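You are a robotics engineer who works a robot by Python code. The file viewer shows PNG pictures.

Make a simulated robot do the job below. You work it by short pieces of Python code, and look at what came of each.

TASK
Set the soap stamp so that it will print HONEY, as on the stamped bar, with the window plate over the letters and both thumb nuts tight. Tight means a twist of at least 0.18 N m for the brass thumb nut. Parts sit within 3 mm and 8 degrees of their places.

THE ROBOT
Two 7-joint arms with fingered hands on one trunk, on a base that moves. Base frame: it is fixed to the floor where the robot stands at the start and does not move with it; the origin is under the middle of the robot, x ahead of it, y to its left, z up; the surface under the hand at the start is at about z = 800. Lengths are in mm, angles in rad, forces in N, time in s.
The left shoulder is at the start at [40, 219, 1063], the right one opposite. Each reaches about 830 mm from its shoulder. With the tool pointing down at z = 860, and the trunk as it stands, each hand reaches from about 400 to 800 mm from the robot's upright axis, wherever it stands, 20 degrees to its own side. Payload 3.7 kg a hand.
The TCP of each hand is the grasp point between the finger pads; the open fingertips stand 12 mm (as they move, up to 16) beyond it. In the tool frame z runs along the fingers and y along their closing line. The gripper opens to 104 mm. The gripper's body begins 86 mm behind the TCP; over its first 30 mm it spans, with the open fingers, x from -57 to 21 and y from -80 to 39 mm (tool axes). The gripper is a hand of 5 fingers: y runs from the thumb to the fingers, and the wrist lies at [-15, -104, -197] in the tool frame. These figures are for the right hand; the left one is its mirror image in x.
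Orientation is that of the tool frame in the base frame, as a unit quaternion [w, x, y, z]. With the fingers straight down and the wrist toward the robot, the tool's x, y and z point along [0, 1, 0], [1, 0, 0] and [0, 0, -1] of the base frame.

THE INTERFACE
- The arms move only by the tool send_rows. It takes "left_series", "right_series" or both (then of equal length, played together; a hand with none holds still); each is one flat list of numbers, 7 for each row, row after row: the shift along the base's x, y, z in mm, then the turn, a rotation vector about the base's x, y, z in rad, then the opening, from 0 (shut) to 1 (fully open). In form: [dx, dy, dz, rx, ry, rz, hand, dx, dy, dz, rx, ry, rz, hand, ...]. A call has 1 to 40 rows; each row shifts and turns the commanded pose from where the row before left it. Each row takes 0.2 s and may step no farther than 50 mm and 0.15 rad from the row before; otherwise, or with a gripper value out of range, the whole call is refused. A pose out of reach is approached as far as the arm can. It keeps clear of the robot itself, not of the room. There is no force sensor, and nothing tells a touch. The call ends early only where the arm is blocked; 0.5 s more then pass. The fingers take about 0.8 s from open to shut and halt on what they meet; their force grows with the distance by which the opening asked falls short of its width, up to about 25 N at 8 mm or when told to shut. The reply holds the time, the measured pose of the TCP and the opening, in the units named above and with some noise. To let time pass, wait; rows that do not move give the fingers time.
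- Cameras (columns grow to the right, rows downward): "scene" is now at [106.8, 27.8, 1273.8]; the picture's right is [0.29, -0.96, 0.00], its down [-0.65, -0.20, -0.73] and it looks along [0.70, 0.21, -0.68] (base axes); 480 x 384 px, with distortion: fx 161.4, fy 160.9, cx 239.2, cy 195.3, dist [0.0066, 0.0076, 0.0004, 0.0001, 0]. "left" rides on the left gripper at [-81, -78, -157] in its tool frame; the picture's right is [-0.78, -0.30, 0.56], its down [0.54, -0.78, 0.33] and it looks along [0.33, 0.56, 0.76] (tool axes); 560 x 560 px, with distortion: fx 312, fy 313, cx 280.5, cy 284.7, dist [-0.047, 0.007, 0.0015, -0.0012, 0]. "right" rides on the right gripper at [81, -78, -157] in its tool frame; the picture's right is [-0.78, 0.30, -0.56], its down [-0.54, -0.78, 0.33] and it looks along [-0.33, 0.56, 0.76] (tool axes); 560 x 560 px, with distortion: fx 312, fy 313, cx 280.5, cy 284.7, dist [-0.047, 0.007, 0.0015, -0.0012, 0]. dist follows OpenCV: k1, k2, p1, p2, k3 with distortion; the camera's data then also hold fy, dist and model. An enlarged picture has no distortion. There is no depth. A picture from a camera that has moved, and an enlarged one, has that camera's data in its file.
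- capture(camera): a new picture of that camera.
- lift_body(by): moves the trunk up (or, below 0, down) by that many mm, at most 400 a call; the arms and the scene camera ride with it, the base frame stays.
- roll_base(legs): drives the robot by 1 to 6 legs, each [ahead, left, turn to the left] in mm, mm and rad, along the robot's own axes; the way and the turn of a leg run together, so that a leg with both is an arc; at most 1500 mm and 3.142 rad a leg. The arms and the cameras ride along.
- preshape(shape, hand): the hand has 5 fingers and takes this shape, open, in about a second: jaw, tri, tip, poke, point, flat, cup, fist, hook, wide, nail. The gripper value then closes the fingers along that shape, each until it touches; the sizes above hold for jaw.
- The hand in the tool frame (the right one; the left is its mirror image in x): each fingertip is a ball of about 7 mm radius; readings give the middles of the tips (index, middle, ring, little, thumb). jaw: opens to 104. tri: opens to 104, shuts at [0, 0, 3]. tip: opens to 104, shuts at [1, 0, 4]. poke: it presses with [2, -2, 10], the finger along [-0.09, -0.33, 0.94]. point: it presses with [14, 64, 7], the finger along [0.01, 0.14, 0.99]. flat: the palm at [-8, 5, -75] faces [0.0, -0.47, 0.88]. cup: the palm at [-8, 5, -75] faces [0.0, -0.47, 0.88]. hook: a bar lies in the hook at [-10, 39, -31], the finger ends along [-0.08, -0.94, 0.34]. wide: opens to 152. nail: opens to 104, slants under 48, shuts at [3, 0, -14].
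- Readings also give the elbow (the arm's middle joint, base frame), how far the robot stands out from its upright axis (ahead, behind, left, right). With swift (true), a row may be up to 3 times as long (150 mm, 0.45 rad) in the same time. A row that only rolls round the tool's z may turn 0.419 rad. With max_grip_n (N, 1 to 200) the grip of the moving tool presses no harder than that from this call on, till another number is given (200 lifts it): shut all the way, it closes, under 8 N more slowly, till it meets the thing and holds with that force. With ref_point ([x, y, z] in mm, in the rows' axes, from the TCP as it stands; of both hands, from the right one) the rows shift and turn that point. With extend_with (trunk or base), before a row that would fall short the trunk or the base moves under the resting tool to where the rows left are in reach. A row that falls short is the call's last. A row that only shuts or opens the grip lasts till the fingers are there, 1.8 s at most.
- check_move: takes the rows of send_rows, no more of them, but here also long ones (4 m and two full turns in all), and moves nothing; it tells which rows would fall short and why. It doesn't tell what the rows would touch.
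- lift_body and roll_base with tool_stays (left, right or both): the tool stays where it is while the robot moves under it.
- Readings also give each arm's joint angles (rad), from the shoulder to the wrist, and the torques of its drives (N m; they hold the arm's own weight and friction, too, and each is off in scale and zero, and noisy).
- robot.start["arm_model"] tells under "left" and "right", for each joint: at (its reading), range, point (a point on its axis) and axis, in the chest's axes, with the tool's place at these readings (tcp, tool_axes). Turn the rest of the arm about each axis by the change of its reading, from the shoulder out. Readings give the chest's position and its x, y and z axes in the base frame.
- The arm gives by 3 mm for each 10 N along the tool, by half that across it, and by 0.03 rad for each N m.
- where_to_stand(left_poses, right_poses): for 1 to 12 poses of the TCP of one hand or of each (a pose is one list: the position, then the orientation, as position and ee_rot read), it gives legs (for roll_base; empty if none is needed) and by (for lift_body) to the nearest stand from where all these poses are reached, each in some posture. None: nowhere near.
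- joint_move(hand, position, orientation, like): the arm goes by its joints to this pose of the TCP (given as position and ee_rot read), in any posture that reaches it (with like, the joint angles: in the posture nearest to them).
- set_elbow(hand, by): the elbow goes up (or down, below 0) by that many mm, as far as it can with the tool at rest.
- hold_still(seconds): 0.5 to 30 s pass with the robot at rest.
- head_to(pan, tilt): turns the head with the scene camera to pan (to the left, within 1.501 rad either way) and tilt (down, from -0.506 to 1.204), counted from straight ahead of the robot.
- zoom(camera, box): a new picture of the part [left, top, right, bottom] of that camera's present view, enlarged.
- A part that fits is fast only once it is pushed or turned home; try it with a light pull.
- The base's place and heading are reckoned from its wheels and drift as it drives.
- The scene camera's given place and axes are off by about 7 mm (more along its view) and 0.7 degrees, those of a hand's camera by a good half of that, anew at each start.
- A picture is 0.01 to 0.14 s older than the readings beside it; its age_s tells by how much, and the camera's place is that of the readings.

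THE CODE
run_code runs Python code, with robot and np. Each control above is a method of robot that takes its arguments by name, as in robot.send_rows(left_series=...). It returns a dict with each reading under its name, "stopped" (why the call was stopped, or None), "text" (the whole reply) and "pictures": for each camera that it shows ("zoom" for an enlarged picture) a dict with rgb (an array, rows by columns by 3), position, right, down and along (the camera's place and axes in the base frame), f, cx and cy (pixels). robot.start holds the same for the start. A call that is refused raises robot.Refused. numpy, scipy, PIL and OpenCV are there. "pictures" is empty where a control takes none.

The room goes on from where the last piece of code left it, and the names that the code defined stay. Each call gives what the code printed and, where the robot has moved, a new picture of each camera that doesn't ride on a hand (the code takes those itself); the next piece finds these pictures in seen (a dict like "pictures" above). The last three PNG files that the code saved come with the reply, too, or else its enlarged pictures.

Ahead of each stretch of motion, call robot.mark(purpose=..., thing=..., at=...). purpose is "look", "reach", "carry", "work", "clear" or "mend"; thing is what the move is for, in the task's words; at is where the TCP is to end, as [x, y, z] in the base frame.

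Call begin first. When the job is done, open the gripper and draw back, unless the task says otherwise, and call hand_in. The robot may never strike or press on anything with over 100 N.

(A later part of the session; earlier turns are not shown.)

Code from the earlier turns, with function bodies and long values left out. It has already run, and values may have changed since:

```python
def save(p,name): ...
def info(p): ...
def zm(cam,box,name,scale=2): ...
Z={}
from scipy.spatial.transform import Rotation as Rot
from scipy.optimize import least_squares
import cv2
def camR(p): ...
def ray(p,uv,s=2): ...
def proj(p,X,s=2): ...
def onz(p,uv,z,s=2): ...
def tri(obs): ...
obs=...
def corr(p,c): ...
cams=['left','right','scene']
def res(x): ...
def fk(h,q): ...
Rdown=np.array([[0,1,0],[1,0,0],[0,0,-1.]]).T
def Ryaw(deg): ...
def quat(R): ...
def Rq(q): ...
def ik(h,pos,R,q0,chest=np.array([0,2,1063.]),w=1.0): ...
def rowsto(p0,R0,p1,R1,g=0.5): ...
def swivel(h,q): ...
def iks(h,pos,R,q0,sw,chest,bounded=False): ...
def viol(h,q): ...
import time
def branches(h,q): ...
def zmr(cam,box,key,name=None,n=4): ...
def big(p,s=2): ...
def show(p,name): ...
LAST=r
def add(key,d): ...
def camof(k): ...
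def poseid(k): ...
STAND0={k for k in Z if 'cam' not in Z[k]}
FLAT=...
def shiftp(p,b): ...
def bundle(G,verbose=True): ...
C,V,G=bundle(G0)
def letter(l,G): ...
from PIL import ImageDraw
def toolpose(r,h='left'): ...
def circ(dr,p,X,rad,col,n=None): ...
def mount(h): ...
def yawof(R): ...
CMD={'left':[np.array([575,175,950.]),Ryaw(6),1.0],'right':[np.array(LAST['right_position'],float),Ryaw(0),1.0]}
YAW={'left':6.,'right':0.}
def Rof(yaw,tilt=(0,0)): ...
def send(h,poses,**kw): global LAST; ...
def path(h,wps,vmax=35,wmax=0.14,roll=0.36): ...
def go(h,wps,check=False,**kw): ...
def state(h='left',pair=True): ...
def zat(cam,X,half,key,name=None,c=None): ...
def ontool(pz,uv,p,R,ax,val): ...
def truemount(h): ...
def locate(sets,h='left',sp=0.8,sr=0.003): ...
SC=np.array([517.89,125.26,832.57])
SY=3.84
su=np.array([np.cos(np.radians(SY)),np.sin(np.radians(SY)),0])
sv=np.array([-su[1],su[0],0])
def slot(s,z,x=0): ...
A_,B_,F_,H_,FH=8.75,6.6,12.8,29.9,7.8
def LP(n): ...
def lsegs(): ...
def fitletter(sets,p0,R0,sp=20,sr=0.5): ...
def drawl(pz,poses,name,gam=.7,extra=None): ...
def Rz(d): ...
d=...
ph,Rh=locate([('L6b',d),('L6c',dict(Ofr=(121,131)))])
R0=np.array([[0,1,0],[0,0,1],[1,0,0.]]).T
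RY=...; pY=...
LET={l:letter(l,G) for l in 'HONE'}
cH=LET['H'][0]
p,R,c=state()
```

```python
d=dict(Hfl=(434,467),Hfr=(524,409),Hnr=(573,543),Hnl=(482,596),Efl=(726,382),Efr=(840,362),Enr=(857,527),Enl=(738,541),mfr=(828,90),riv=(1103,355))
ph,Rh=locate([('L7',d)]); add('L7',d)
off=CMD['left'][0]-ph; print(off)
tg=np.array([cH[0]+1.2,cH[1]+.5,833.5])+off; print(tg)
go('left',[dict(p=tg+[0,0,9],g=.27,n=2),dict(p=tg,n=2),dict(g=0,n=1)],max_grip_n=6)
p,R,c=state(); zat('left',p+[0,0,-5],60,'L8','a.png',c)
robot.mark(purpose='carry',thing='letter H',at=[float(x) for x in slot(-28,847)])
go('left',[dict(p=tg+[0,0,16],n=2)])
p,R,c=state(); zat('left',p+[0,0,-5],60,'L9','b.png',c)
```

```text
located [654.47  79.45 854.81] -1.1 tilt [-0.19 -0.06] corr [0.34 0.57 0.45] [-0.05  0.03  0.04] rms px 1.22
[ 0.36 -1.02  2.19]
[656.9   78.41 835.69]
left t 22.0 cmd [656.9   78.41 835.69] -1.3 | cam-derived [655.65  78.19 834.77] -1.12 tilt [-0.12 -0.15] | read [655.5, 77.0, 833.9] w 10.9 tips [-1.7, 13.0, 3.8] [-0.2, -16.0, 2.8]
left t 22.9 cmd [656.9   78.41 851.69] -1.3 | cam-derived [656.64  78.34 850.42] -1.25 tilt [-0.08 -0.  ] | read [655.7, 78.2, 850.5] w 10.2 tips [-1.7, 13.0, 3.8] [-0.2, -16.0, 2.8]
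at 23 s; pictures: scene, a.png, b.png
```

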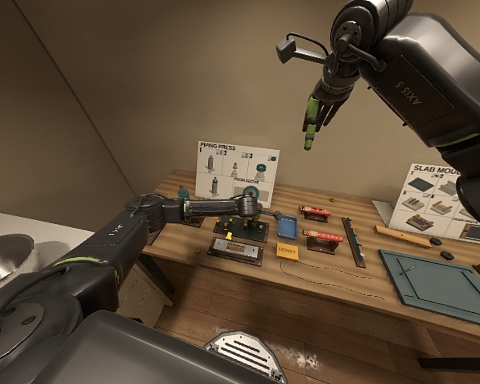

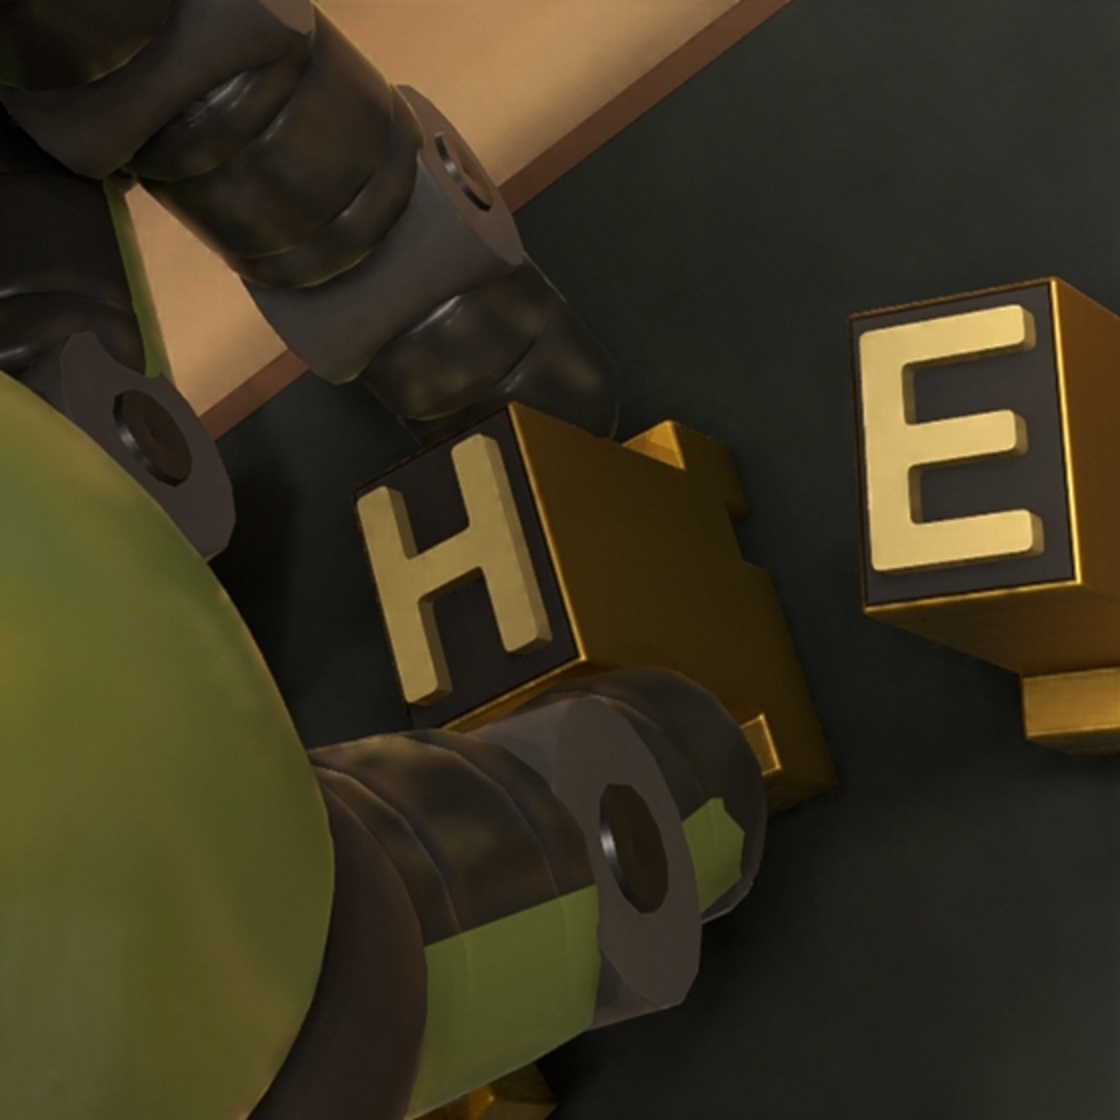

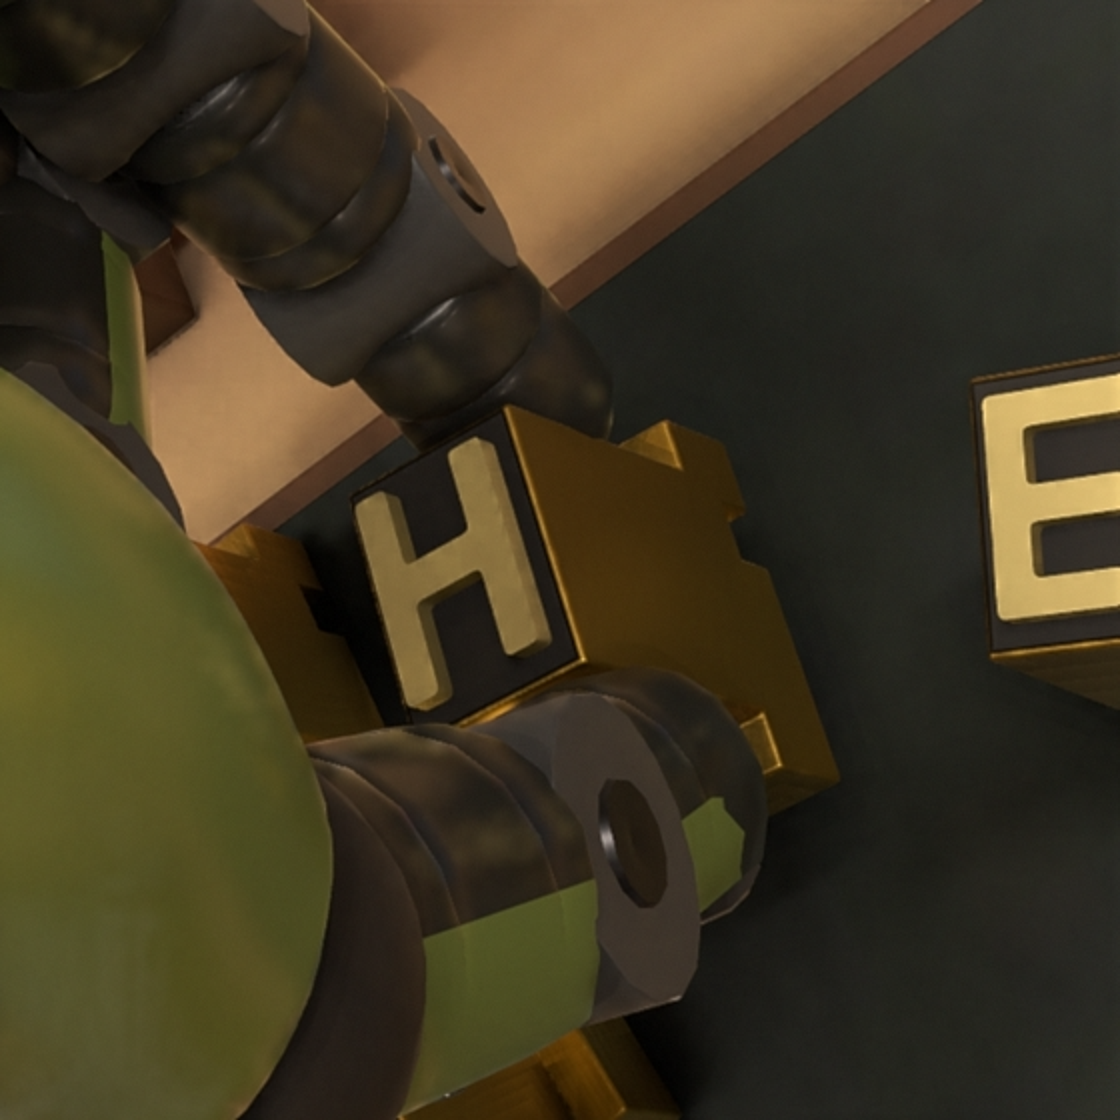

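```python
def handof(pz,h='left'):
    t,Rm=truemount(h); R=camR(pz)@Rm.T; return pz['position']-R@t,R
def inhand(pl,Rl,pz,h='left'):
    p,R=handof(pz,h); t=R.T@(pl-p); Rr=R.T@Rl; print('in hand',t,'ypr',Rot.from_matrix(Rdown@Rr).as_euler('ZYX',degrees=True)); return t,Rr
ph,Rh=locate([('L8',dict(Efl=(848,316),Efr=(1054,277),Enr=(1079,581),Enl=(865,609)))])
pl_,Rl_=fitletter([(V['L8'],dict(tfl=(353,490),tfr=(511,404),tnr=(583,658),ofr=(672,420),sfr=(684,468),snr=(764,714),onr=(780,767),bnr=(837,783)))],np.array([cH[0],cH[1],811.4]),Rz(-1.3),sp=1)
inhand(pl_,Rl_,V['L8'])
ph,Rh=handof(V['L9'])
pl_,Rl_=fitletter([(V['L9'],dict(tfl=(350,497),tfr=(507,405),tnr=(583,659),ofr=(667,420),sfr=(682,469),snr=(765,713),onr=(780,766),bnr=(839,779),bfr=(728,448)))],np.array([cH[0],cH[1],827.2]),Rz(-1.3),sp=1)
IH=inhand(pl_,Rl_,V['L9'])
def handfor(pl,Rl,IH): R=Rl@IH[1].T; return pl-R@IH[0],R
FLOOR=824.7
pt,Rt=handfor(slot(-26,838),Rz(SY),IH); print(pt,yawof(Rt),np.degrees(Rt[:2,2]))
p0=CMD['left'][0].copy()
go('left',[dict(p=p0+[0,0,16],n=1),dict(p=p0+[-4,1,26],n=1),dict(p=p0+[-18,3,28],n=1),dict(p=[pt[0]+22,pt[1]-3,879],yaw=yawof(Rt),n=4),dict(p=[pt[0]+5,pt[1]-1,876],n=1),dict(p=pt+[0,0,6],n=1),dict(p=pt,n=1)])
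p,R,c=state(); zat('left',p+[0,0,-15],75,'L10','a.png',c)
```

```text
located [656.17  78.12 833.44] -1.08 tilt [-0.13 -0.17] corr [ 0.49 -0.09  1.36] [-0.01  0.02 -0.04] rms px 0.74
letter at [652.92  78.2  811.11] ypr [-4.95 -0.18 -1.03] rms 1.26 sd [0.23 0.22 0.51] [0.26 0.26 0.27]
in hand [ 0.09 -3.2  22.34] ypr [-3.86 -0.29 -0.85]
letter at [653.43  78.68 827.61] ypr [-4.05 -0.22 -1.24] rms 1.88 sd [0.22 0.23 0.51] [0.26 0.25 0.3 ]
in hand [ 0.27 -3.18 22.81] ypr [-2.8  -0.3  -1.24]
[522.98  98.94 860.78] 6.647854802496887 [-0.38  1.21]
left t 25.4 cmd [522.98  98.94 860.78] 6.65 | cam-derived [525.09  99.28 860.01] 6.7 tilt [-0.13 -0.23] | read [524.9, 100.6, 860.9] w 11.0 tips [-1.7, 13.0, 3.8] [-0.8, -15.8, 4.2]
at 25 s; pictures: scene, a.png
```

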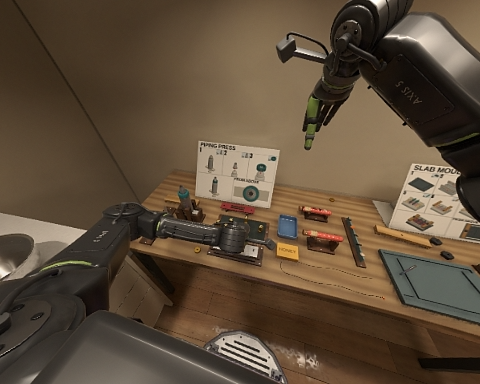

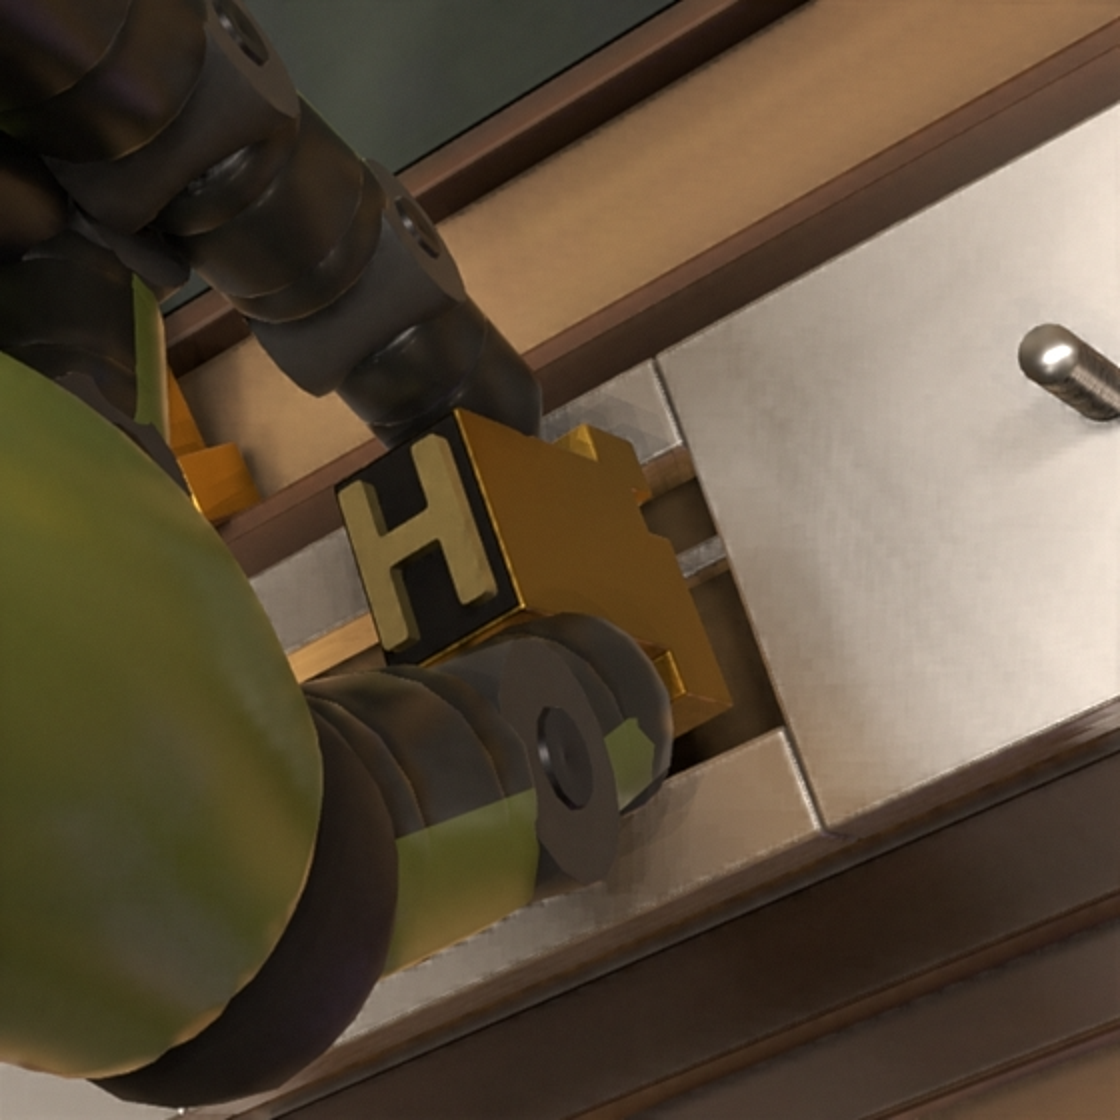

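```python
for n,(s_,x_) in dict(efr=(-35,22.5),enr=(-35,-22.5),efl=(35,22.5),enl=(35,-22.5)).items(): G[n]=slot(s_,832.57,x_)
for k,dd in [('L2c',dict(efl=(338,405),enl=(484,736),efr=(804,226),enr=(1025,574))),('L6b',dict(efr=(679,362),enr=(784,595),enl=(416,735)))]:
    for n,uv in dd.items(): q=onz(V[k],uv,832.57)-SC; print(k,n,round(q@sv,2),round(q@su,2))
    add(k,dd)
def inslot(pl,Rl): 
    q=pl-SC; print('slot coords: x %.2f s %.2f z %.2f'%(q@su,q@sv,pl[2]),'ypr',Rot.from_matrix(Rz(-SY)@Rl).as_euler('ZYX',degrees=True)); return q@su,q@sv
d=dict(sfr=(684,446),snr=(784,727),efr=(655,358),enr=(824,829),hnl=(181,1111))
ph,Rh=locate([('L10',d)])
pe,Re=ph+Rh@IH[0],Rh@IH[1]; inslot(pe,Re)
pl_,Rl_=fitletter([(V['L10'],dict(tfl=(333,486),tfr=(457,409),tnr=(523,607),ofr=(585,424),sfr=(598,463),snr=(671,652),onr=(685,694),bnr=(731,705),bfr=(633,445)))],pe,Re,sp=.6)
inslot(pl_,Rl_); IH=inhand(pl_,Rl_,V['L10'])
def drawslot(dr,pz):
    for z in [832.57,FLOOR]:
        dr.line([tuple(x) for x in proj(pz,[slot(a,z,b) for a,b in [(-35,13.84),(35,13.84),(35,-13.84),(-35,-13.84),(-35,13.84)]])],fill=(255,0,255))
    for x in [4,6]: dr.line([tuple(x) for x in proj(pz,[slot(-35,FLOOR+2,x),slot(35,FLOOR+2,x)])],fill=(0,255,0))
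drawl(V['L10'],[(pl_,Rl_)],'a.png',extra=lambda dr:drawslot(dr,V['L10']))
```

```text
L2c efl 35.37 23.04
L2c enl 35.42 -22.68
L2c efr -35.32 22.67
L2c enr -35.45 -22.71
L6b efr -35.63 22.69
L6b enr -35.46 -22.62
L6b enl 35.65 -22.51
located [525.18  93.24 873.96] 13.01 tilt [-8.3   2.27] corr [  0.26 -41.22  -3.45] [-10.45  -0.93   0.18] rms px 91.93
slot coords: x -1.27 s -31.55 z 851.85 ypr [6.33 7.51 2.47]
letter at [518.58  92.88 851.99] ypr [12.37  7.99  2.48] rms 1.04 sd [0.11 0.25 0.44] [0.31 0.24 0.29]
slot coords: x -1.48 s -32.36 z 851.99 ypr [8.53 7.99 2.48]
in hand [-0.48 -3.54 22.66] ypr [-0.66  0.32 -1.52]
at 25 s; pictures: a.png
```

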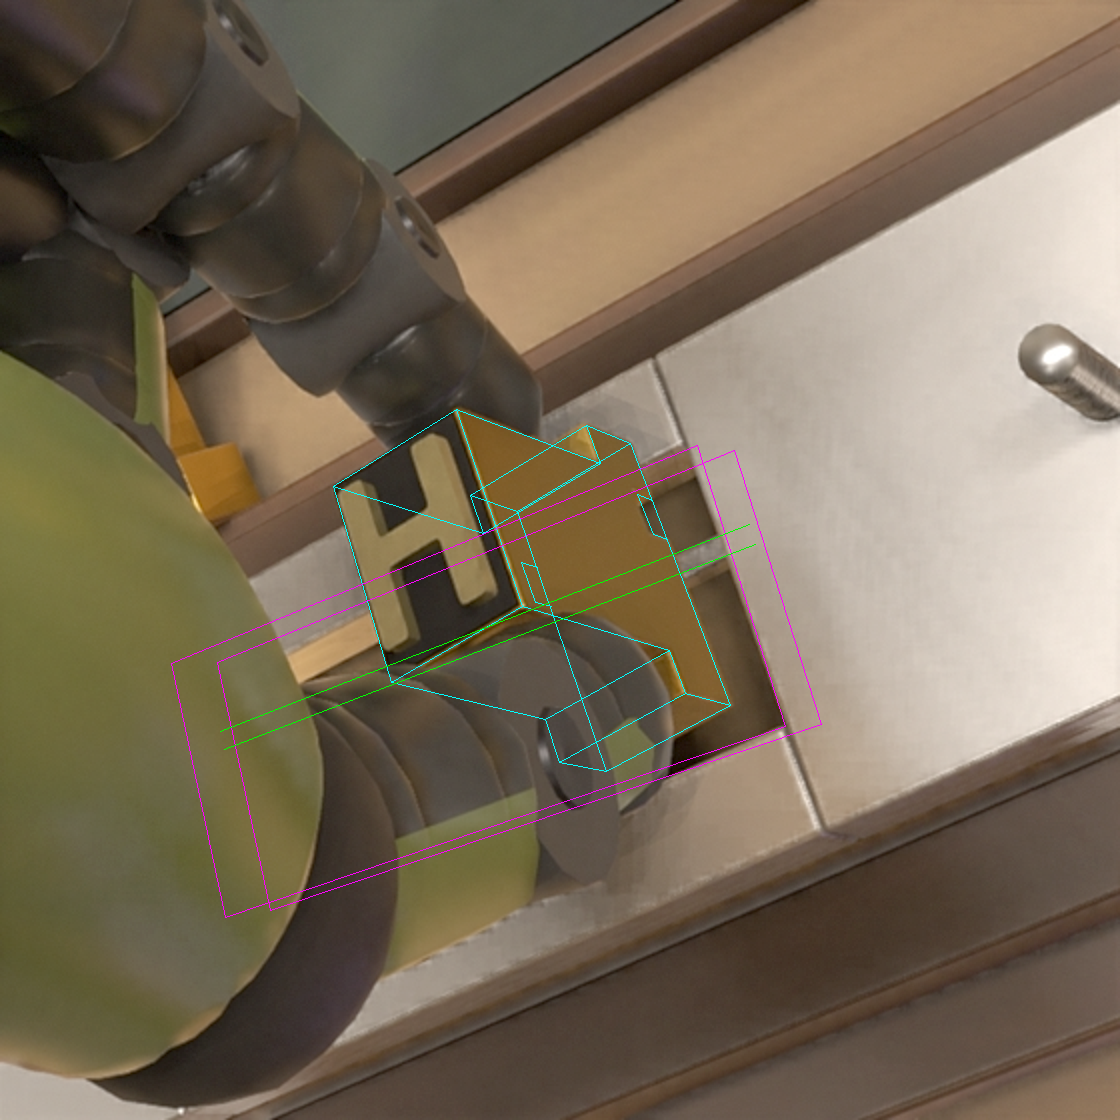

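```python
d=dict(sfr=(684,446),snr=(784,727),efr=(655,358),enr=(824,829),enl=(181,1111)); add('L10',d)
FLAT[1]+= ['efl','enl','efr','enr']
def bundle(G,verbose=True,extra=None):
    names=[n for n in obs if len(obs[n])>=2]
    keys=sorted({k for n in names for k,_ in obs[n]}); pids=sorted({poseid(k) for k in keys})
    X0=np.array([G[n] if n in G else tri([(Z[k],uv) for k,uv in obs[n]])[0] for n in names])
    by={k:([i for i,n in enumerate(names) for kk,uv in obs[n] if kk==k],np.array([uv for n in names for kk,uv in obs[n] if kk==k],float)) for k in keys}
    npz=len(pids); o=21+6*npz; R0={k:camR(Z[k]) for k in keys}; P0={k:np.array(Z[k]['position'],float) for k in keys}
    J={k:pids.index(poseid(k)) for k in keys}; CI={k:cams.index(camof(k)) for k in keys}; cc=np.array([600,130,0.])
    FI=[[names.index(n) for n in grp if n in names] for grp in FLAT]
    def res(x):
        X=x[o:].reshape(-1,3); r=[]; Rb=cv2.Rodrigues(np.array([0,0,x[20]]))[0]
        for k in keys:
            c=x[6*CI[k]:6*CI[k]+6]+x[21+6*J[k]:27+6*J[k]]; R=R0[k]@cv2.Rodrigues(c[3:])[0]; p=P0[k]+R0[k]@c[:3]
            if k in STAND0: R=Rb@R; p=Rb@(p-cc)+cc+[x[18],x[19],0]
            v=(X[by[k][0]]-p)@R; z=Z[k]; uv=(v[:,:2]/v[:,2:]*z['f']+[z['cx']+.5,z['cy']+.5])*2-.5
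            r.append(((uv-by[k][1])/1.3).ravel())
        for i,(s,sz) in enumerate(zip([.6,.6,1],[1,1,3])): r+= [x[6*i:6*i+3]/(4*s*np.array([1,1,sz])),x[6*i+3:6*i+6]/(0.008*s)]
        r.append(x[18:21]/[4,4,.005]); r.append((x[21:o].reshape(-1,6)/[.5,.5,.5,.0015,.0015,.0015]).ravel())
        for idx in FI: z=X[idx,2]; r.append((z-z.mean())/.15)
        return np.concatenate(r)
    x0=np.r_[np.concatenate([C[c] for c in cams]),np.zeros(o-18),X0.ravel()]
    sol=least_squares(res,x0,loss='soft_l1',x_scale='jac',max_nfev=25); x=sol.x
    Cn={c:x[6*i:6*i+6] for i,c in enumerate(cams)}
    sd=np.sqrt(np.diag(np.linalg.inv(sol.jac.T@sol.jac)))
    for k in keys:
        p=corr(Z[k],Cn[camof(k)]+x[21+6*J[k]:27+6*J[k]]); V[k]=shiftp(p,x[18:21]) if k in STAND0 else p
    G.update(dict(zip(names,x[o:].reshape(-1,3)))); C.update(Cn)
    for i,c in enumerate(cams): print(c,C[c][:3],np.degrees(C[c][3:]),'sd',sd[6*i:6*i+3],np.degrees(sd[6*i+3:6*i+6]))
    print('rms',np.sqrt(np.mean(sol.fun**2)),'pose noise rms',np.sqrt((x[21:o].reshape(-1,6)**2).mean(0))*[1,1,1,57,57,57])
def reslot():
    global SC,SY,su,sv,FLOOR
    a=[letter(l,G) for l in 'she']; SC=np.mean([x[0] for x in a],0); SY=(a[0][1]+3*a[1][1]+a[2][1])/5
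    su=np.array([np.cos(np.radians(SY)),np.sin(np.radians(SY)),0]); sv=np.array([-su[1],su[0],0]); FLOOR=SC[2]-7.9
    print('slot',SC,SY,[np.round(x[2:],2) for x in a])
t0=time.time(); bundle(G); reslot(); print(time.time()-t0)
LET={l:letter(l,G) for l in 'HONE'}; print(LET)
ph,Rh=locate([('L10',d)])
pe,Re=ph+Rh@[0.2,-3.2,22.4],Rh@IH[1]; inslot(pe,Re)
pl_,Rl_=fitletter([(V['L10'],dict(tfl=(333,486),tfr=(457,409),tnr=(523,607),ofr=(585,424),sfr=(598,463),snr=(671,652),onr=(685,694),bnr=(731,705),bfr=(633,445)))],pe,Re,sp=.8)
inslot(pl_,Rl_); IH=inhand(pl_,Rl_,V['L10'])
def drawslot(dr,pz):
    for z in [SC[2],FLOOR]:
        dr.line([tuple(x) for x in proj(pz,[slot(a,z,b) for a,b in [(-35,13.84),(35,13.84),(35,-13.84),(-35,-13.84),(-35,13.84)]])],fill=(255,0,255))
    for x in [4,6]: dr.line([tuple(x) for x in proj(pz,[slot(-35,FLOOR+2,x),slot(35,FLOOR+2,x)])],fill=(0,255,0))
drawl(V['L10'],[(pl_,Rl_)],'a.png',extra=lambda dr:drawslot(dr,V['L10']))
```

```text
left [-1.3  -1.54  1.  ] [ 0.04 -0.37 -0.17] sd [1.74 1.75 1.77] [0.11 0.08 0.11]
right [-0.83  1.81 -0.4 ] [-0.03 -0.14 -0.1 ] sd [1.81 1.96 1.77] [0.14 0.16 0.15]
scene [ -0.46  -0.05 -18.69] [ 0.02  0.7  -0.3 ] sd [1.96 2.07 2.06] [0.14 0.16 0.14]
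rms 0.7301930496590756 pose noise rms [0.36 0.3  0.19 0.02 0.03 0.03]
slot [518.78 124.88 832.83] 3.9155726113241465 [array([27.58, 69.92]), array([ 45.14, 179.57]), array([44.81, 70.88])]
10.812366485595703
{'H': (array([656.3 ,  78.6 , 841.81]), np.float64(-1.0566135534321872), np.float64(17.452576029778523), np.float64(13.206248878452781)), 'O': (array([609.23, 200.53, 841.81]), np.float64(11.473787351309763), np.float64(17.440124348555905), np.float64(13.09673761748218)), 'N': (array([641.28, 187.18, 841.8 ]), np.float64(6.4072975815478275), np.float64(13.121084305458956), np.float64(17.41927141210774)), 'E': (array([643.96,  45.23, 841.78]), np.float64(-21.66000435287407), np.float64(17.467742919229696), np.float64(13.121767516139602))}
located [524.65  99.9  860.02] 6.71 tilt [-0.14 -0.22] corr [-0.39  0.59  0.03] [-0.02 -0.01  0.  ] rms px 1.14
slot coords: x 0.88 s -25.36 z 837.62 ypr [ 2.13  0.49 -1.72]
letter at [521.53  98.89 837.59] ypr [ 6.08  0.4  -1.71] rms 1.0 sd [0.19 0.23 0.47] [0.3  0.25 0.29]
slot coords: x 0.97 s -26.12 z 837.59 ypr [ 2.16  0.4  -1.71]
in hand [-0.56 -3.15 22.44] ypr [-0.64  0.24 -1.51]
at 25 s; pictures: a.png
```

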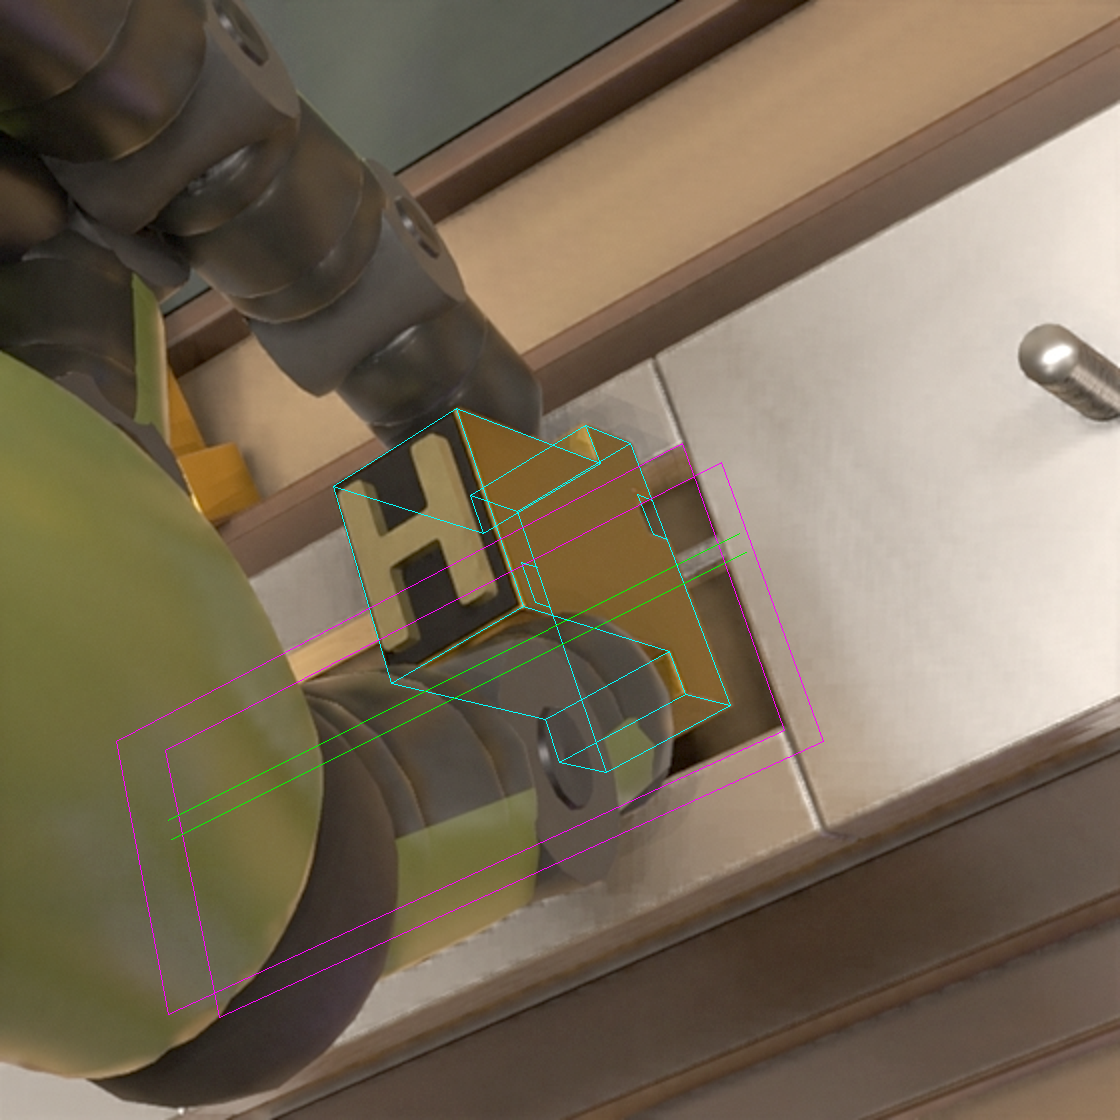

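```python
def camhand(h='left'):
    c=robot.capture(camera=h)['pictures'][h]; return handof(corr(c,C[h]),h)
def aim(pl_t,Rl_t,IH,ph,Rh,h='left'):
    """commanded position and yaw that bring the held thing to the target, keeping the hand's tilt"""
    dy=np.degrees(np.arctan2(*(Rl_t@(Rh@IH[1]).T)[[1,0],0])); Rn=Rz(dy)@Rh
    return CMD[h][0]+(pl_t-Rn@IH[0]-ph), YAW[h]+dy
def track(bias,IH,h='left'):
    p,R=camhand(h); p=p+bias; return p,R,inslot(p+R@IH[0],R@IH[1])
bias=ph-camhand()[0]
pt,yt=aim(slot(-26,834),Rz(SY-.3),IH,ph,Rh); print(pt,yt)
go('left',[dict(p=pt,yaw=yt,n=2)])
p,R,(ex,es)=track(bias,IH)
p_,R_,c=state(); zat('left',p+[0,0,-15],75,'L11','a.png',c)
```

```text
[522.04  98.85 857.19] 4.178420250209681
slot coords: x -3.38 s -25.72 z 831.76 ypr [-0.17  0.37 -1.62]
left t 26.2 cmd [522.04  98.85 857.19] 4.18 | cam-derived [520.92  99.24 854.25] 4.39 tilt [-0.13 -0.11] | read [522.5, 99.5, 854.9] w 11.0 tips [-1.7, 13.0, 3.8] [-0.8, -15.8, 4.2]
at 26 s; pictures: scene, a.png
```

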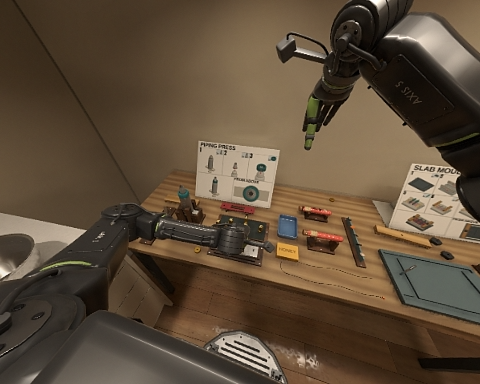

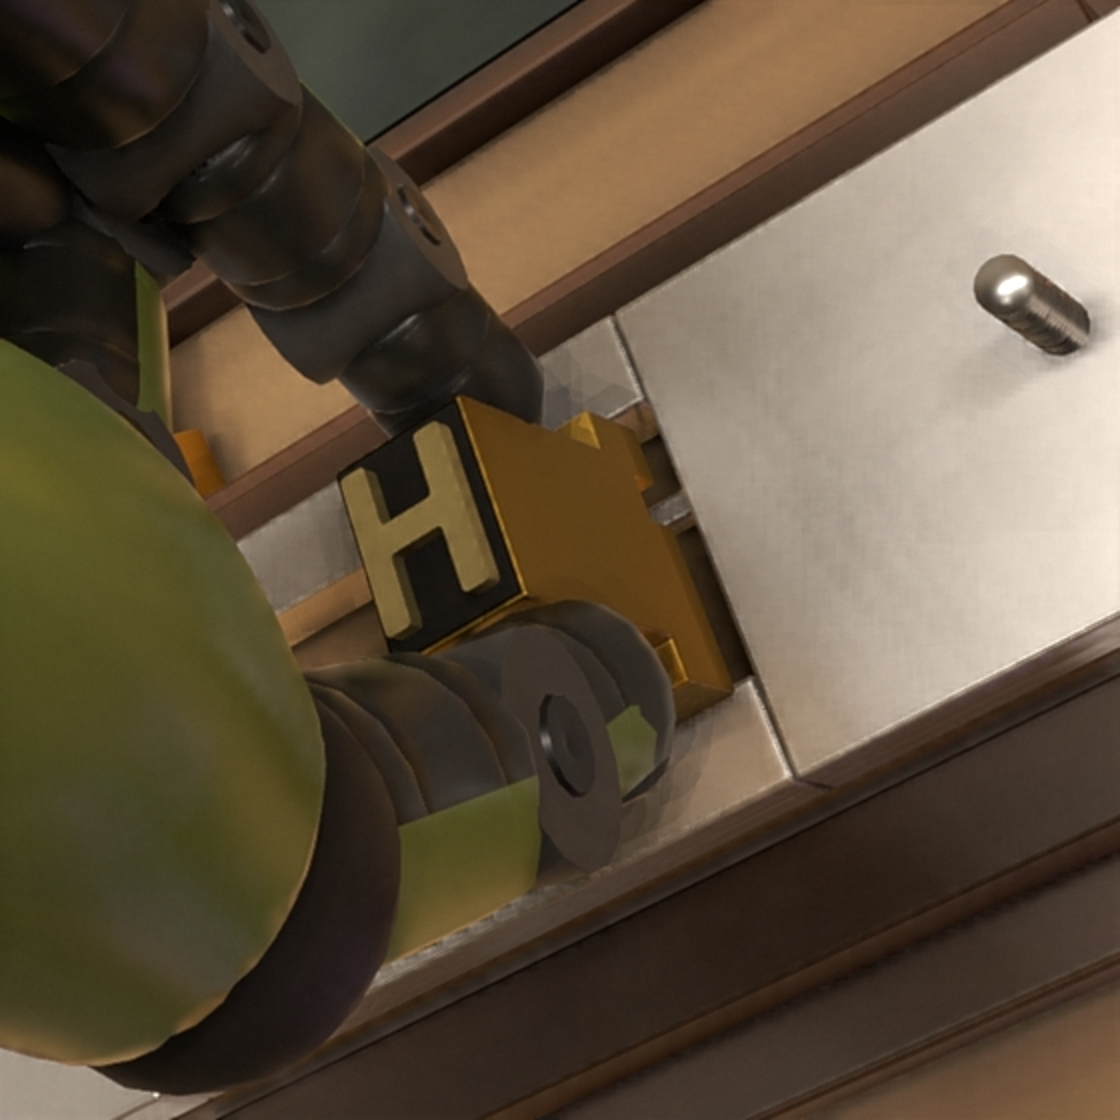

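```python
d=dict(sfr=(644,399),snr=(752,677),efr=(614,315),enr=(794,776),enl=(157,1097))
ph,Rh=locate([('L11',d)])
pe,Re=ph+Rh@IH[0],Rh@IH[1]; inslot(pe,Re)
pl_,Rl_=fitletter([(V['L11'],dict(tfl=(336,475),tfr=(459,396),tnr=(526,595),ofr=(587,412),sfr=(600,451),snr=(673,639),onr=(687,682),bnr=(733,693),bfr=(635,432)))],pe,Re,sp=.6)
inslot(pl_,Rl_); IH=inhand(pl_,Rl_,V['L11']); print(LAST['chest position'],LAST['left_joint torques'])
for i in range(3):
    time.sleep(.3); print(camhand()[0])
```

```text
located [522.38  99.24 855.44] 4.4 tilt [ 0.1  -0.08] corr [-0.6  -1.01 -0.25] [ 0.17 -0.14 -0.08] rms px 0.65
slot coords: x -1.27 s -26.45 z 833.00 ypr [-0.15  0.14 -1.6 ]
letter at [519.13  98.39 832.98] ypr [ 3.84  0.05 -1.53] rms 0.96 sd [0.18 0.19 0.41] [0.29 0.24 0.29]
slot coords: x -1.46 s -26.45 z 832.98 ypr [-0.07  0.05 -1.53]
in hand [-0.56 -3.35 22.46] ypr [-0.56  0.15 -1.44]
[104.1, 0.4, 1210.8] [12.58, 1.53, 5.8, 2.23, -0.66, 0.19, 0.04]
[520.92  99.24 854.25]
[520.92  99.24 854.25]
[520.92  99.24 854.25]
at 26 s; pictures: none, as the robot has not moved
```

```python
def gray(p): return np.asarray(p['rgb'],np.float32).mean(2)
def ortho(pz,X,half,res=6):
    n=int(half*res); g=np.arange(-n,n+1)/res; xx,yy=np.meshgrid(g,g)
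    uv=proj(pz,np.stack([X[0]+xx.ravel(),X[1]+yy.ravel(),np.full(xx.size,X[2])],1),1).astype(np.float32)
    H,W=np.asarray(pz['rgb']).shape[:2]
    if uv.min()<0 or uv[:,0].max()>W-1 or uv[:,1].max()>H-1: return None
    im=cv2.remap(np.sqrt(gray(pz)),uv[:,0].reshape(xx.shape),uv[:,1].reshape(xx.shape),cv2.INTER_CUBIC)
    im=cv2.GaussianBlur(im,(0,0),1.2); m=np.hypot(cv2.Sobel(im,cv2.CV_32F,1,0),cv2.Sobel(im,cv2.CV_32F,0,1)); return cv2.GaussianBlur(np.sqrt(m),(0,0),1.0)
def match(key,n,refs=None,half=4,sr=3,res=6,thr=.6):
    pz=V[key]; X=G[n]; dirn=lambda q:(X-q['position'])/np.linalg.norm(X-q['position'])
    cand=[(np.linalg.norm(dirn(V[k])-dirn(pz))+np.linalg.norm(X-V[k]['position'])/2000,k,uv) for k,uv in obs[n] if k!=key and k in V and (refs is None or k in refs)]
    I=ortho(pz,X,half+sr,res)
    if I is None: return None
    for _,k,uv in sorted(cand,key=lambda x:x[0])[:3]:
        T=ortho(V[k],X,half,res)
        if T is None: continue
        M=cv2.matchTemplate(I,T,cv2.TM_CCOEFF_NORMED); j,i=np.unravel_index(M.argmax(),M.shape)
        if M.max()<thr or not(0<i<M.shape[1]-1 and 0<j<M.shape[0]-1): continue
        di=.5*(M[j,i-1]-M[j,i+1])/(M[j,i-1]-2*M[j,i]+M[j,i+1]); dj=.5*(M[j-1,i]-M[j+1,i])/(M[j-1,i]-2*M[j,i]+M[j+1,i])
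        dxy=(np.array([i+di,j+dj])-(M.shape[0]-1)/2)/res
        return tuple(proj(pz,X+[dxy[0],dxy[1],0])[0]),float(M.max())
    return None
CNT=[100]
def autoloc(views,h='left',keep=False,quiet=False,first=None):
    """views: [(centre,half,[names])]"""
    c=robot.capture(camera=h)['pictures'][h]; sets=[]
    for cen,half,names in views:
        CNT[0]+=1; k='A%d'%CNT[0]; zat(h,cen,half,k,None,c); d={}
        for n in names:
            m=match(k,n)
            if m: d[n]=m[0]
        sets.append((k,d))
    good=[s for s in sets if s[1]]
    if not quiet: print('matched',[list(s[1]) for s in sets])
    p,R=locate(good,h)
    pz=V[good[0][0]]
    for k,d in sets:
        for a in ['position','right','down','along']: V[k][a]=pz[a]
    if keep:
        for k,d in good: add(k,d)
    return p,R,[s[0] for s in sets]
RV=lambda:[(slot(-62,833),125,['efr','enr','hfr','hnr','rfr','rnr'])]
p,R,ks=autoloc(RV()); inslot(p+R@IH[0],R@IH[1]); show(V[ks[0]],'a.png')
```

```text
matched [['efr', 'enr', 'hfr', 'hnr', 'rfr', 'rnr']]
located [522.47  99.22 855.37] 4.39 tilt [-0.01 -0.09] corr [-0.73 -1.34 -0.1 ] [ 0.09 -0.08 -0.03] rms px 0.63
slot coords: x -1.42 s -26.47 z 832.92 ypr [-0.09  0.16 -1.52]
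at 26 s; pictures: a.png
```

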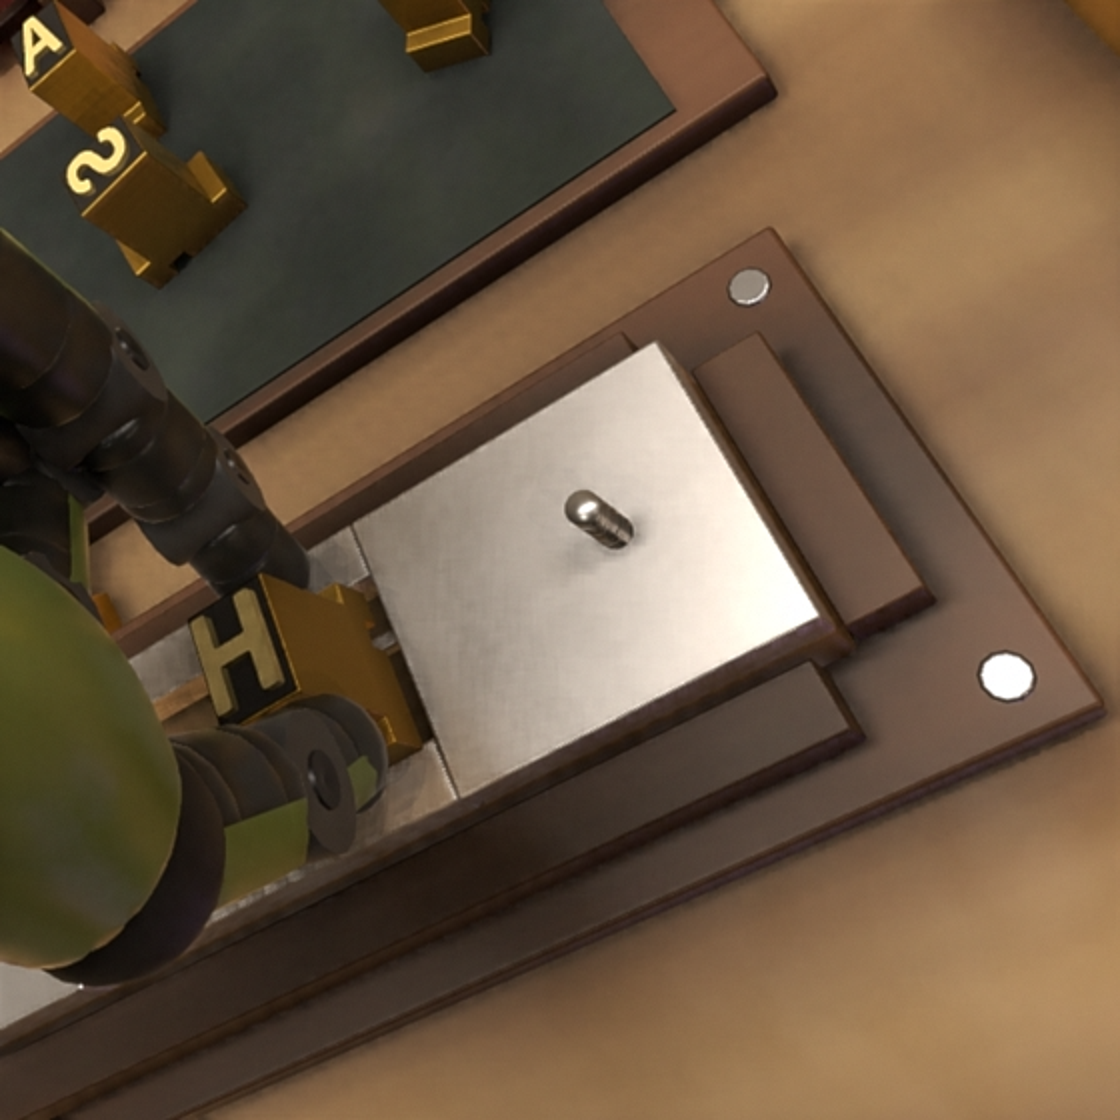

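```python
pt,yt=aim(slot(-26.4,833.2),Rz(SY),IH,p,R)
go('left',[dict(p=pt,n=1)])
p,R,ks=autoloc(RV()); ex,es=inslot(p+R@IH[0],R@IH[1])
if abs(ex)<0.6:
    pt,yt=aim(slot(-26.6,826),Rz(SY),IH,p,R)
    go('left',[dict(p=pt,n=2)])
    p,R,ks=autoloc(RV()); ex,es=inslot(p+R@IH[0],R@IH[1])
_,_,c=state(); zat('left',p+[0,0,-15],75,'L12','a.png',c)
```

```text
matched [['efr', 'enr', 'hfr', 'hnr', 'rfr', 'rnr']]
located [524.65  98.97 856.45] 4.37 tilt [-0.01 -0.25] corr [ 0.81 -1.04  0.19] [ 0.04  0.07 -0.14] rms px 0.58
slot coords: x 0.74 s -26.93 z 833.99 ypr [-0.11  0.17 -1.69]
left t 26.7 cmd [523.46  99.02 857.48] 4.18 | cam-derived [523.89 100.23 856.78] 4.33 tilt [-0.07 -0.1 ] | read [524.4, 99.0, 856.1] w 11.0 tips [-1.7, 13.0, 3.8] [-0.8, -15.8, 4.2]
at 27 s; pictures: scene, a.png
```

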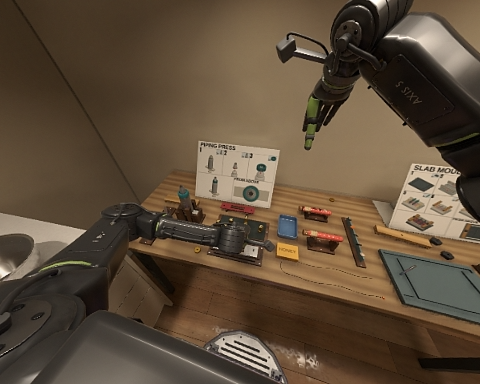

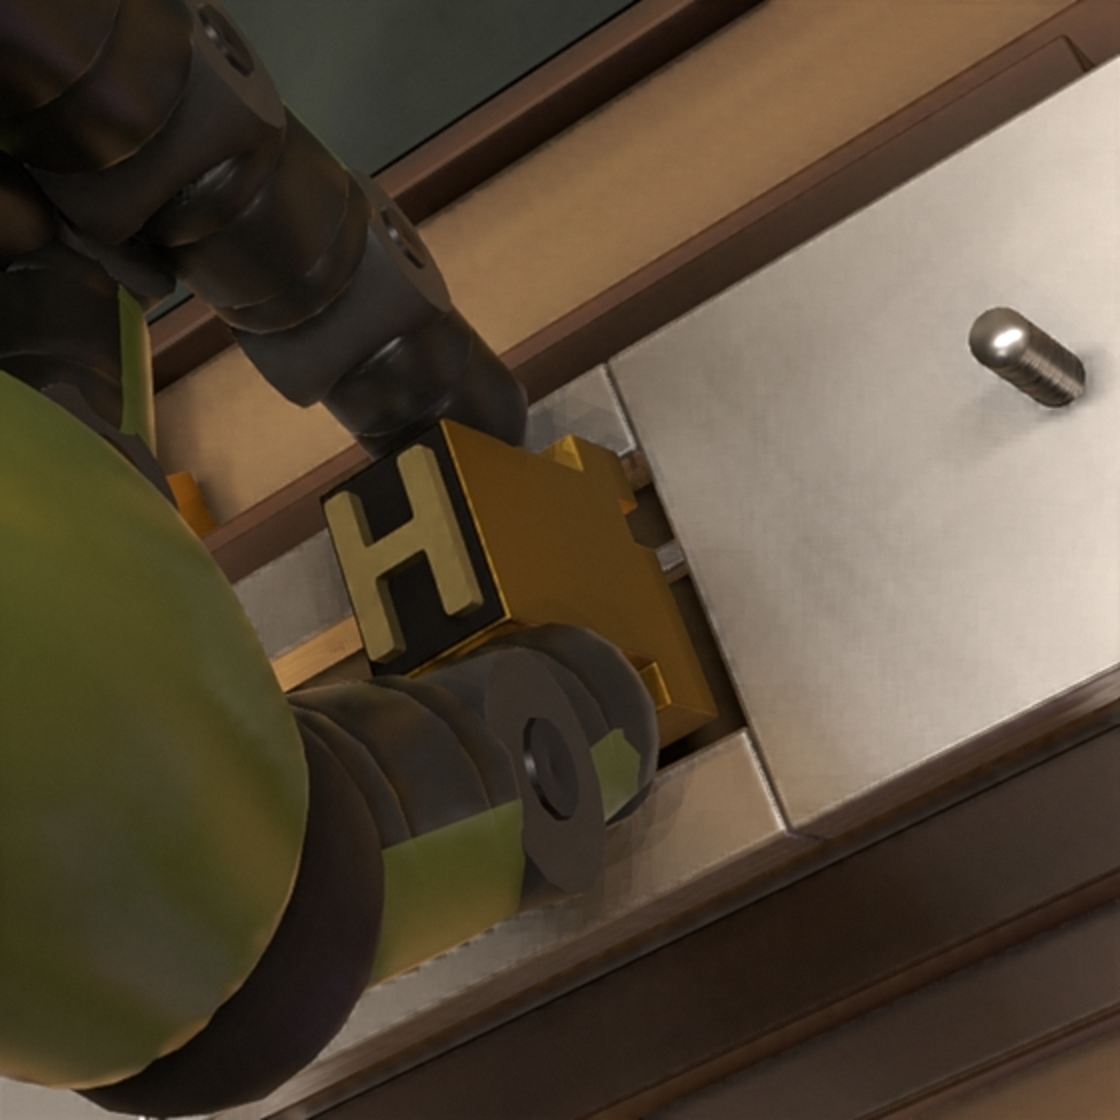

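```python
go('left',[dict(p=CMD['left'][0]-0.55*su+[0,0,-3.2],n=2)])
p,R,ks=autoloc(RV()); ex,es=inslot(p+R@IH[0],R@IH[1])
_,_,c=state(); zat('left',p+[0,0,-15],75,'L13','a.png',c)
drawl(V['L13'],[(handof(V['L13'])[0]+handof(V['L13'])[1]@IH[0],handof(V['L13'])[1]@IH[1])],'a.png')
```

```text
matched [['efr', 'enr', 'hfr', 'hnr', 'rfr', 'rnr']]
located [524.3   98.93 854.23] 4.45 tilt [-0.21 -0.19] corr [ 0.92  0.72 -0.02] [-0.14  0.08 -0.03] rms px 0.6
slot coords: x 0.31 s -26.93 z 831.79 ypr [-0.03  0.37 -1.62]
left t 27.3 cmd [522.91  98.99 854.28] 4.18 | cam-derived [525.4   99.46 855.17] 4.39 tilt [-0.08 -0.13] | read [523.0, 100.3, 854.6] w 11.0 tips [-1.7, 13.0, 3.8] [-0.8, -15.8, 4.2]
at 27 s; pictures: scene, a.png
```

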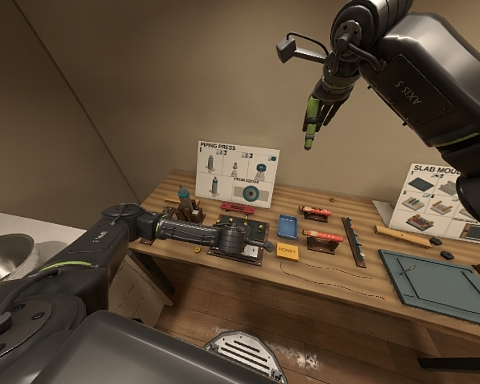

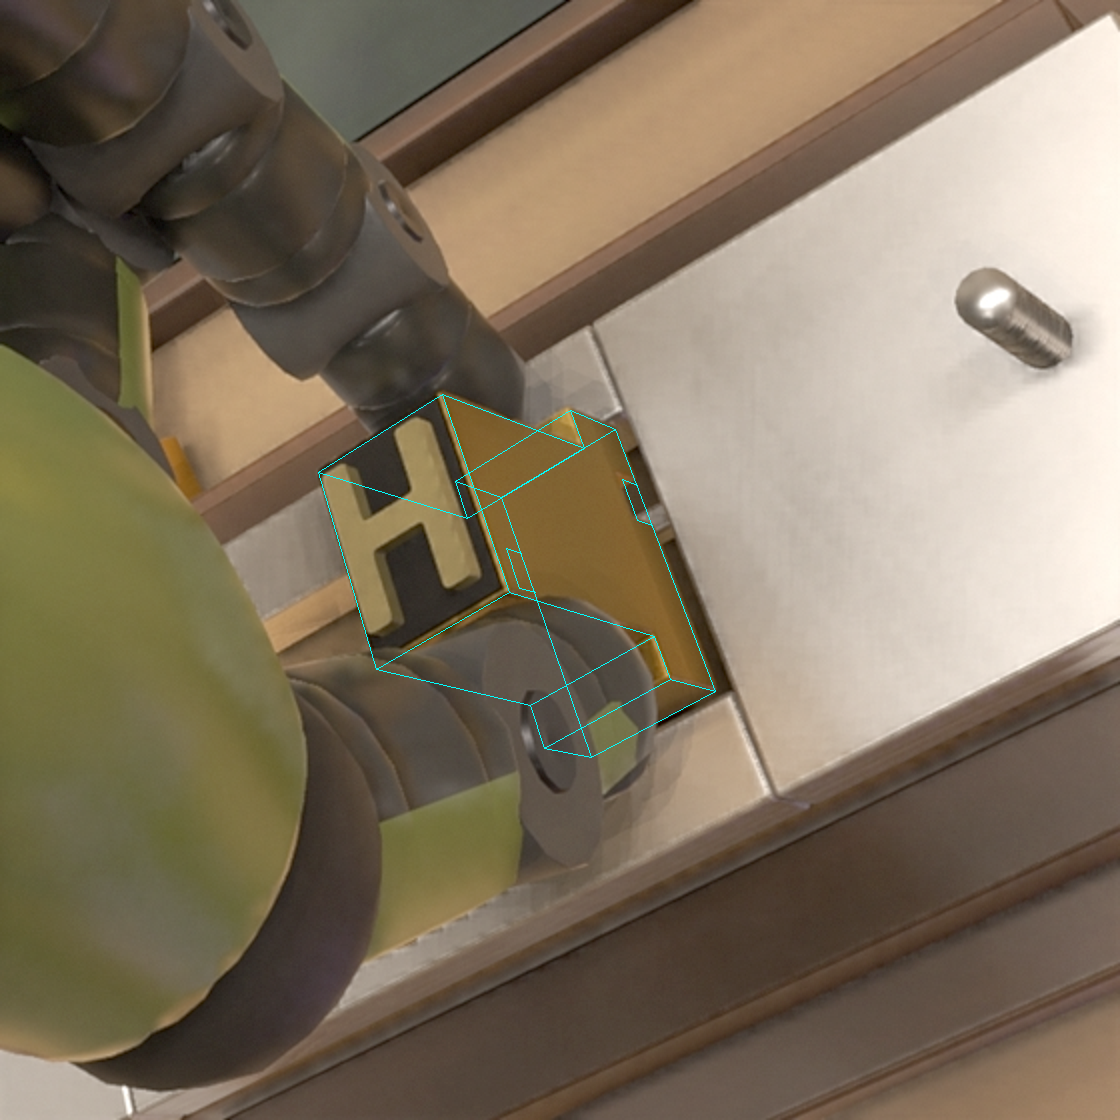

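```python
p0=CMD['left'][0].copy()
go('left',[dict(p=p0-0.2*su+[0,0,-5.6],n=2),dict(p=p0-0.2*su-1.7*sv+[0,0,-6.6],n=1)])
p,R,ks=autoloc(RV()); ex,es=inslot(p+R@IH[0],R@IH[1])
_,_,c=state(); pz=zat('left',p+[0,0,-15],75,'L14',None,c)
def same(k,k0):
    for a in ['position','right','down','along']: V[k][a]=V[k0][a]
same('L14',ks[0])
drawl(V['L14'],[(p+R@IH[0],R@IH[1])],'a.png')
```

```text
matched [['efr', 'enr', 'hfr', 'hnr', 'rfr', 'rnr']]
located [523.71  97.92 848.21] 4.36 tilt [-0.04 -0.02] corr [-0.51 -0.84  0.71] [ 0.01 -0.05 -0.01] rms px 1.27
slot coords: x -0.28 s -27.82 z 825.76 ypr [-0.11  0.19 -1.45]
left t 28.2 cmd [522.83  97.28 847.68] 4.18 | cam-derived [522.48  97.69 848.16] 4.36 tilt [-0.08 -0.04] | read [522.8, 99.6, 849.0] w 11.3 tips [-1.7, 13.0, 3.8] [-0.3, -16.3, 3.5]
at 28 s; pictures: scene, a.png
```

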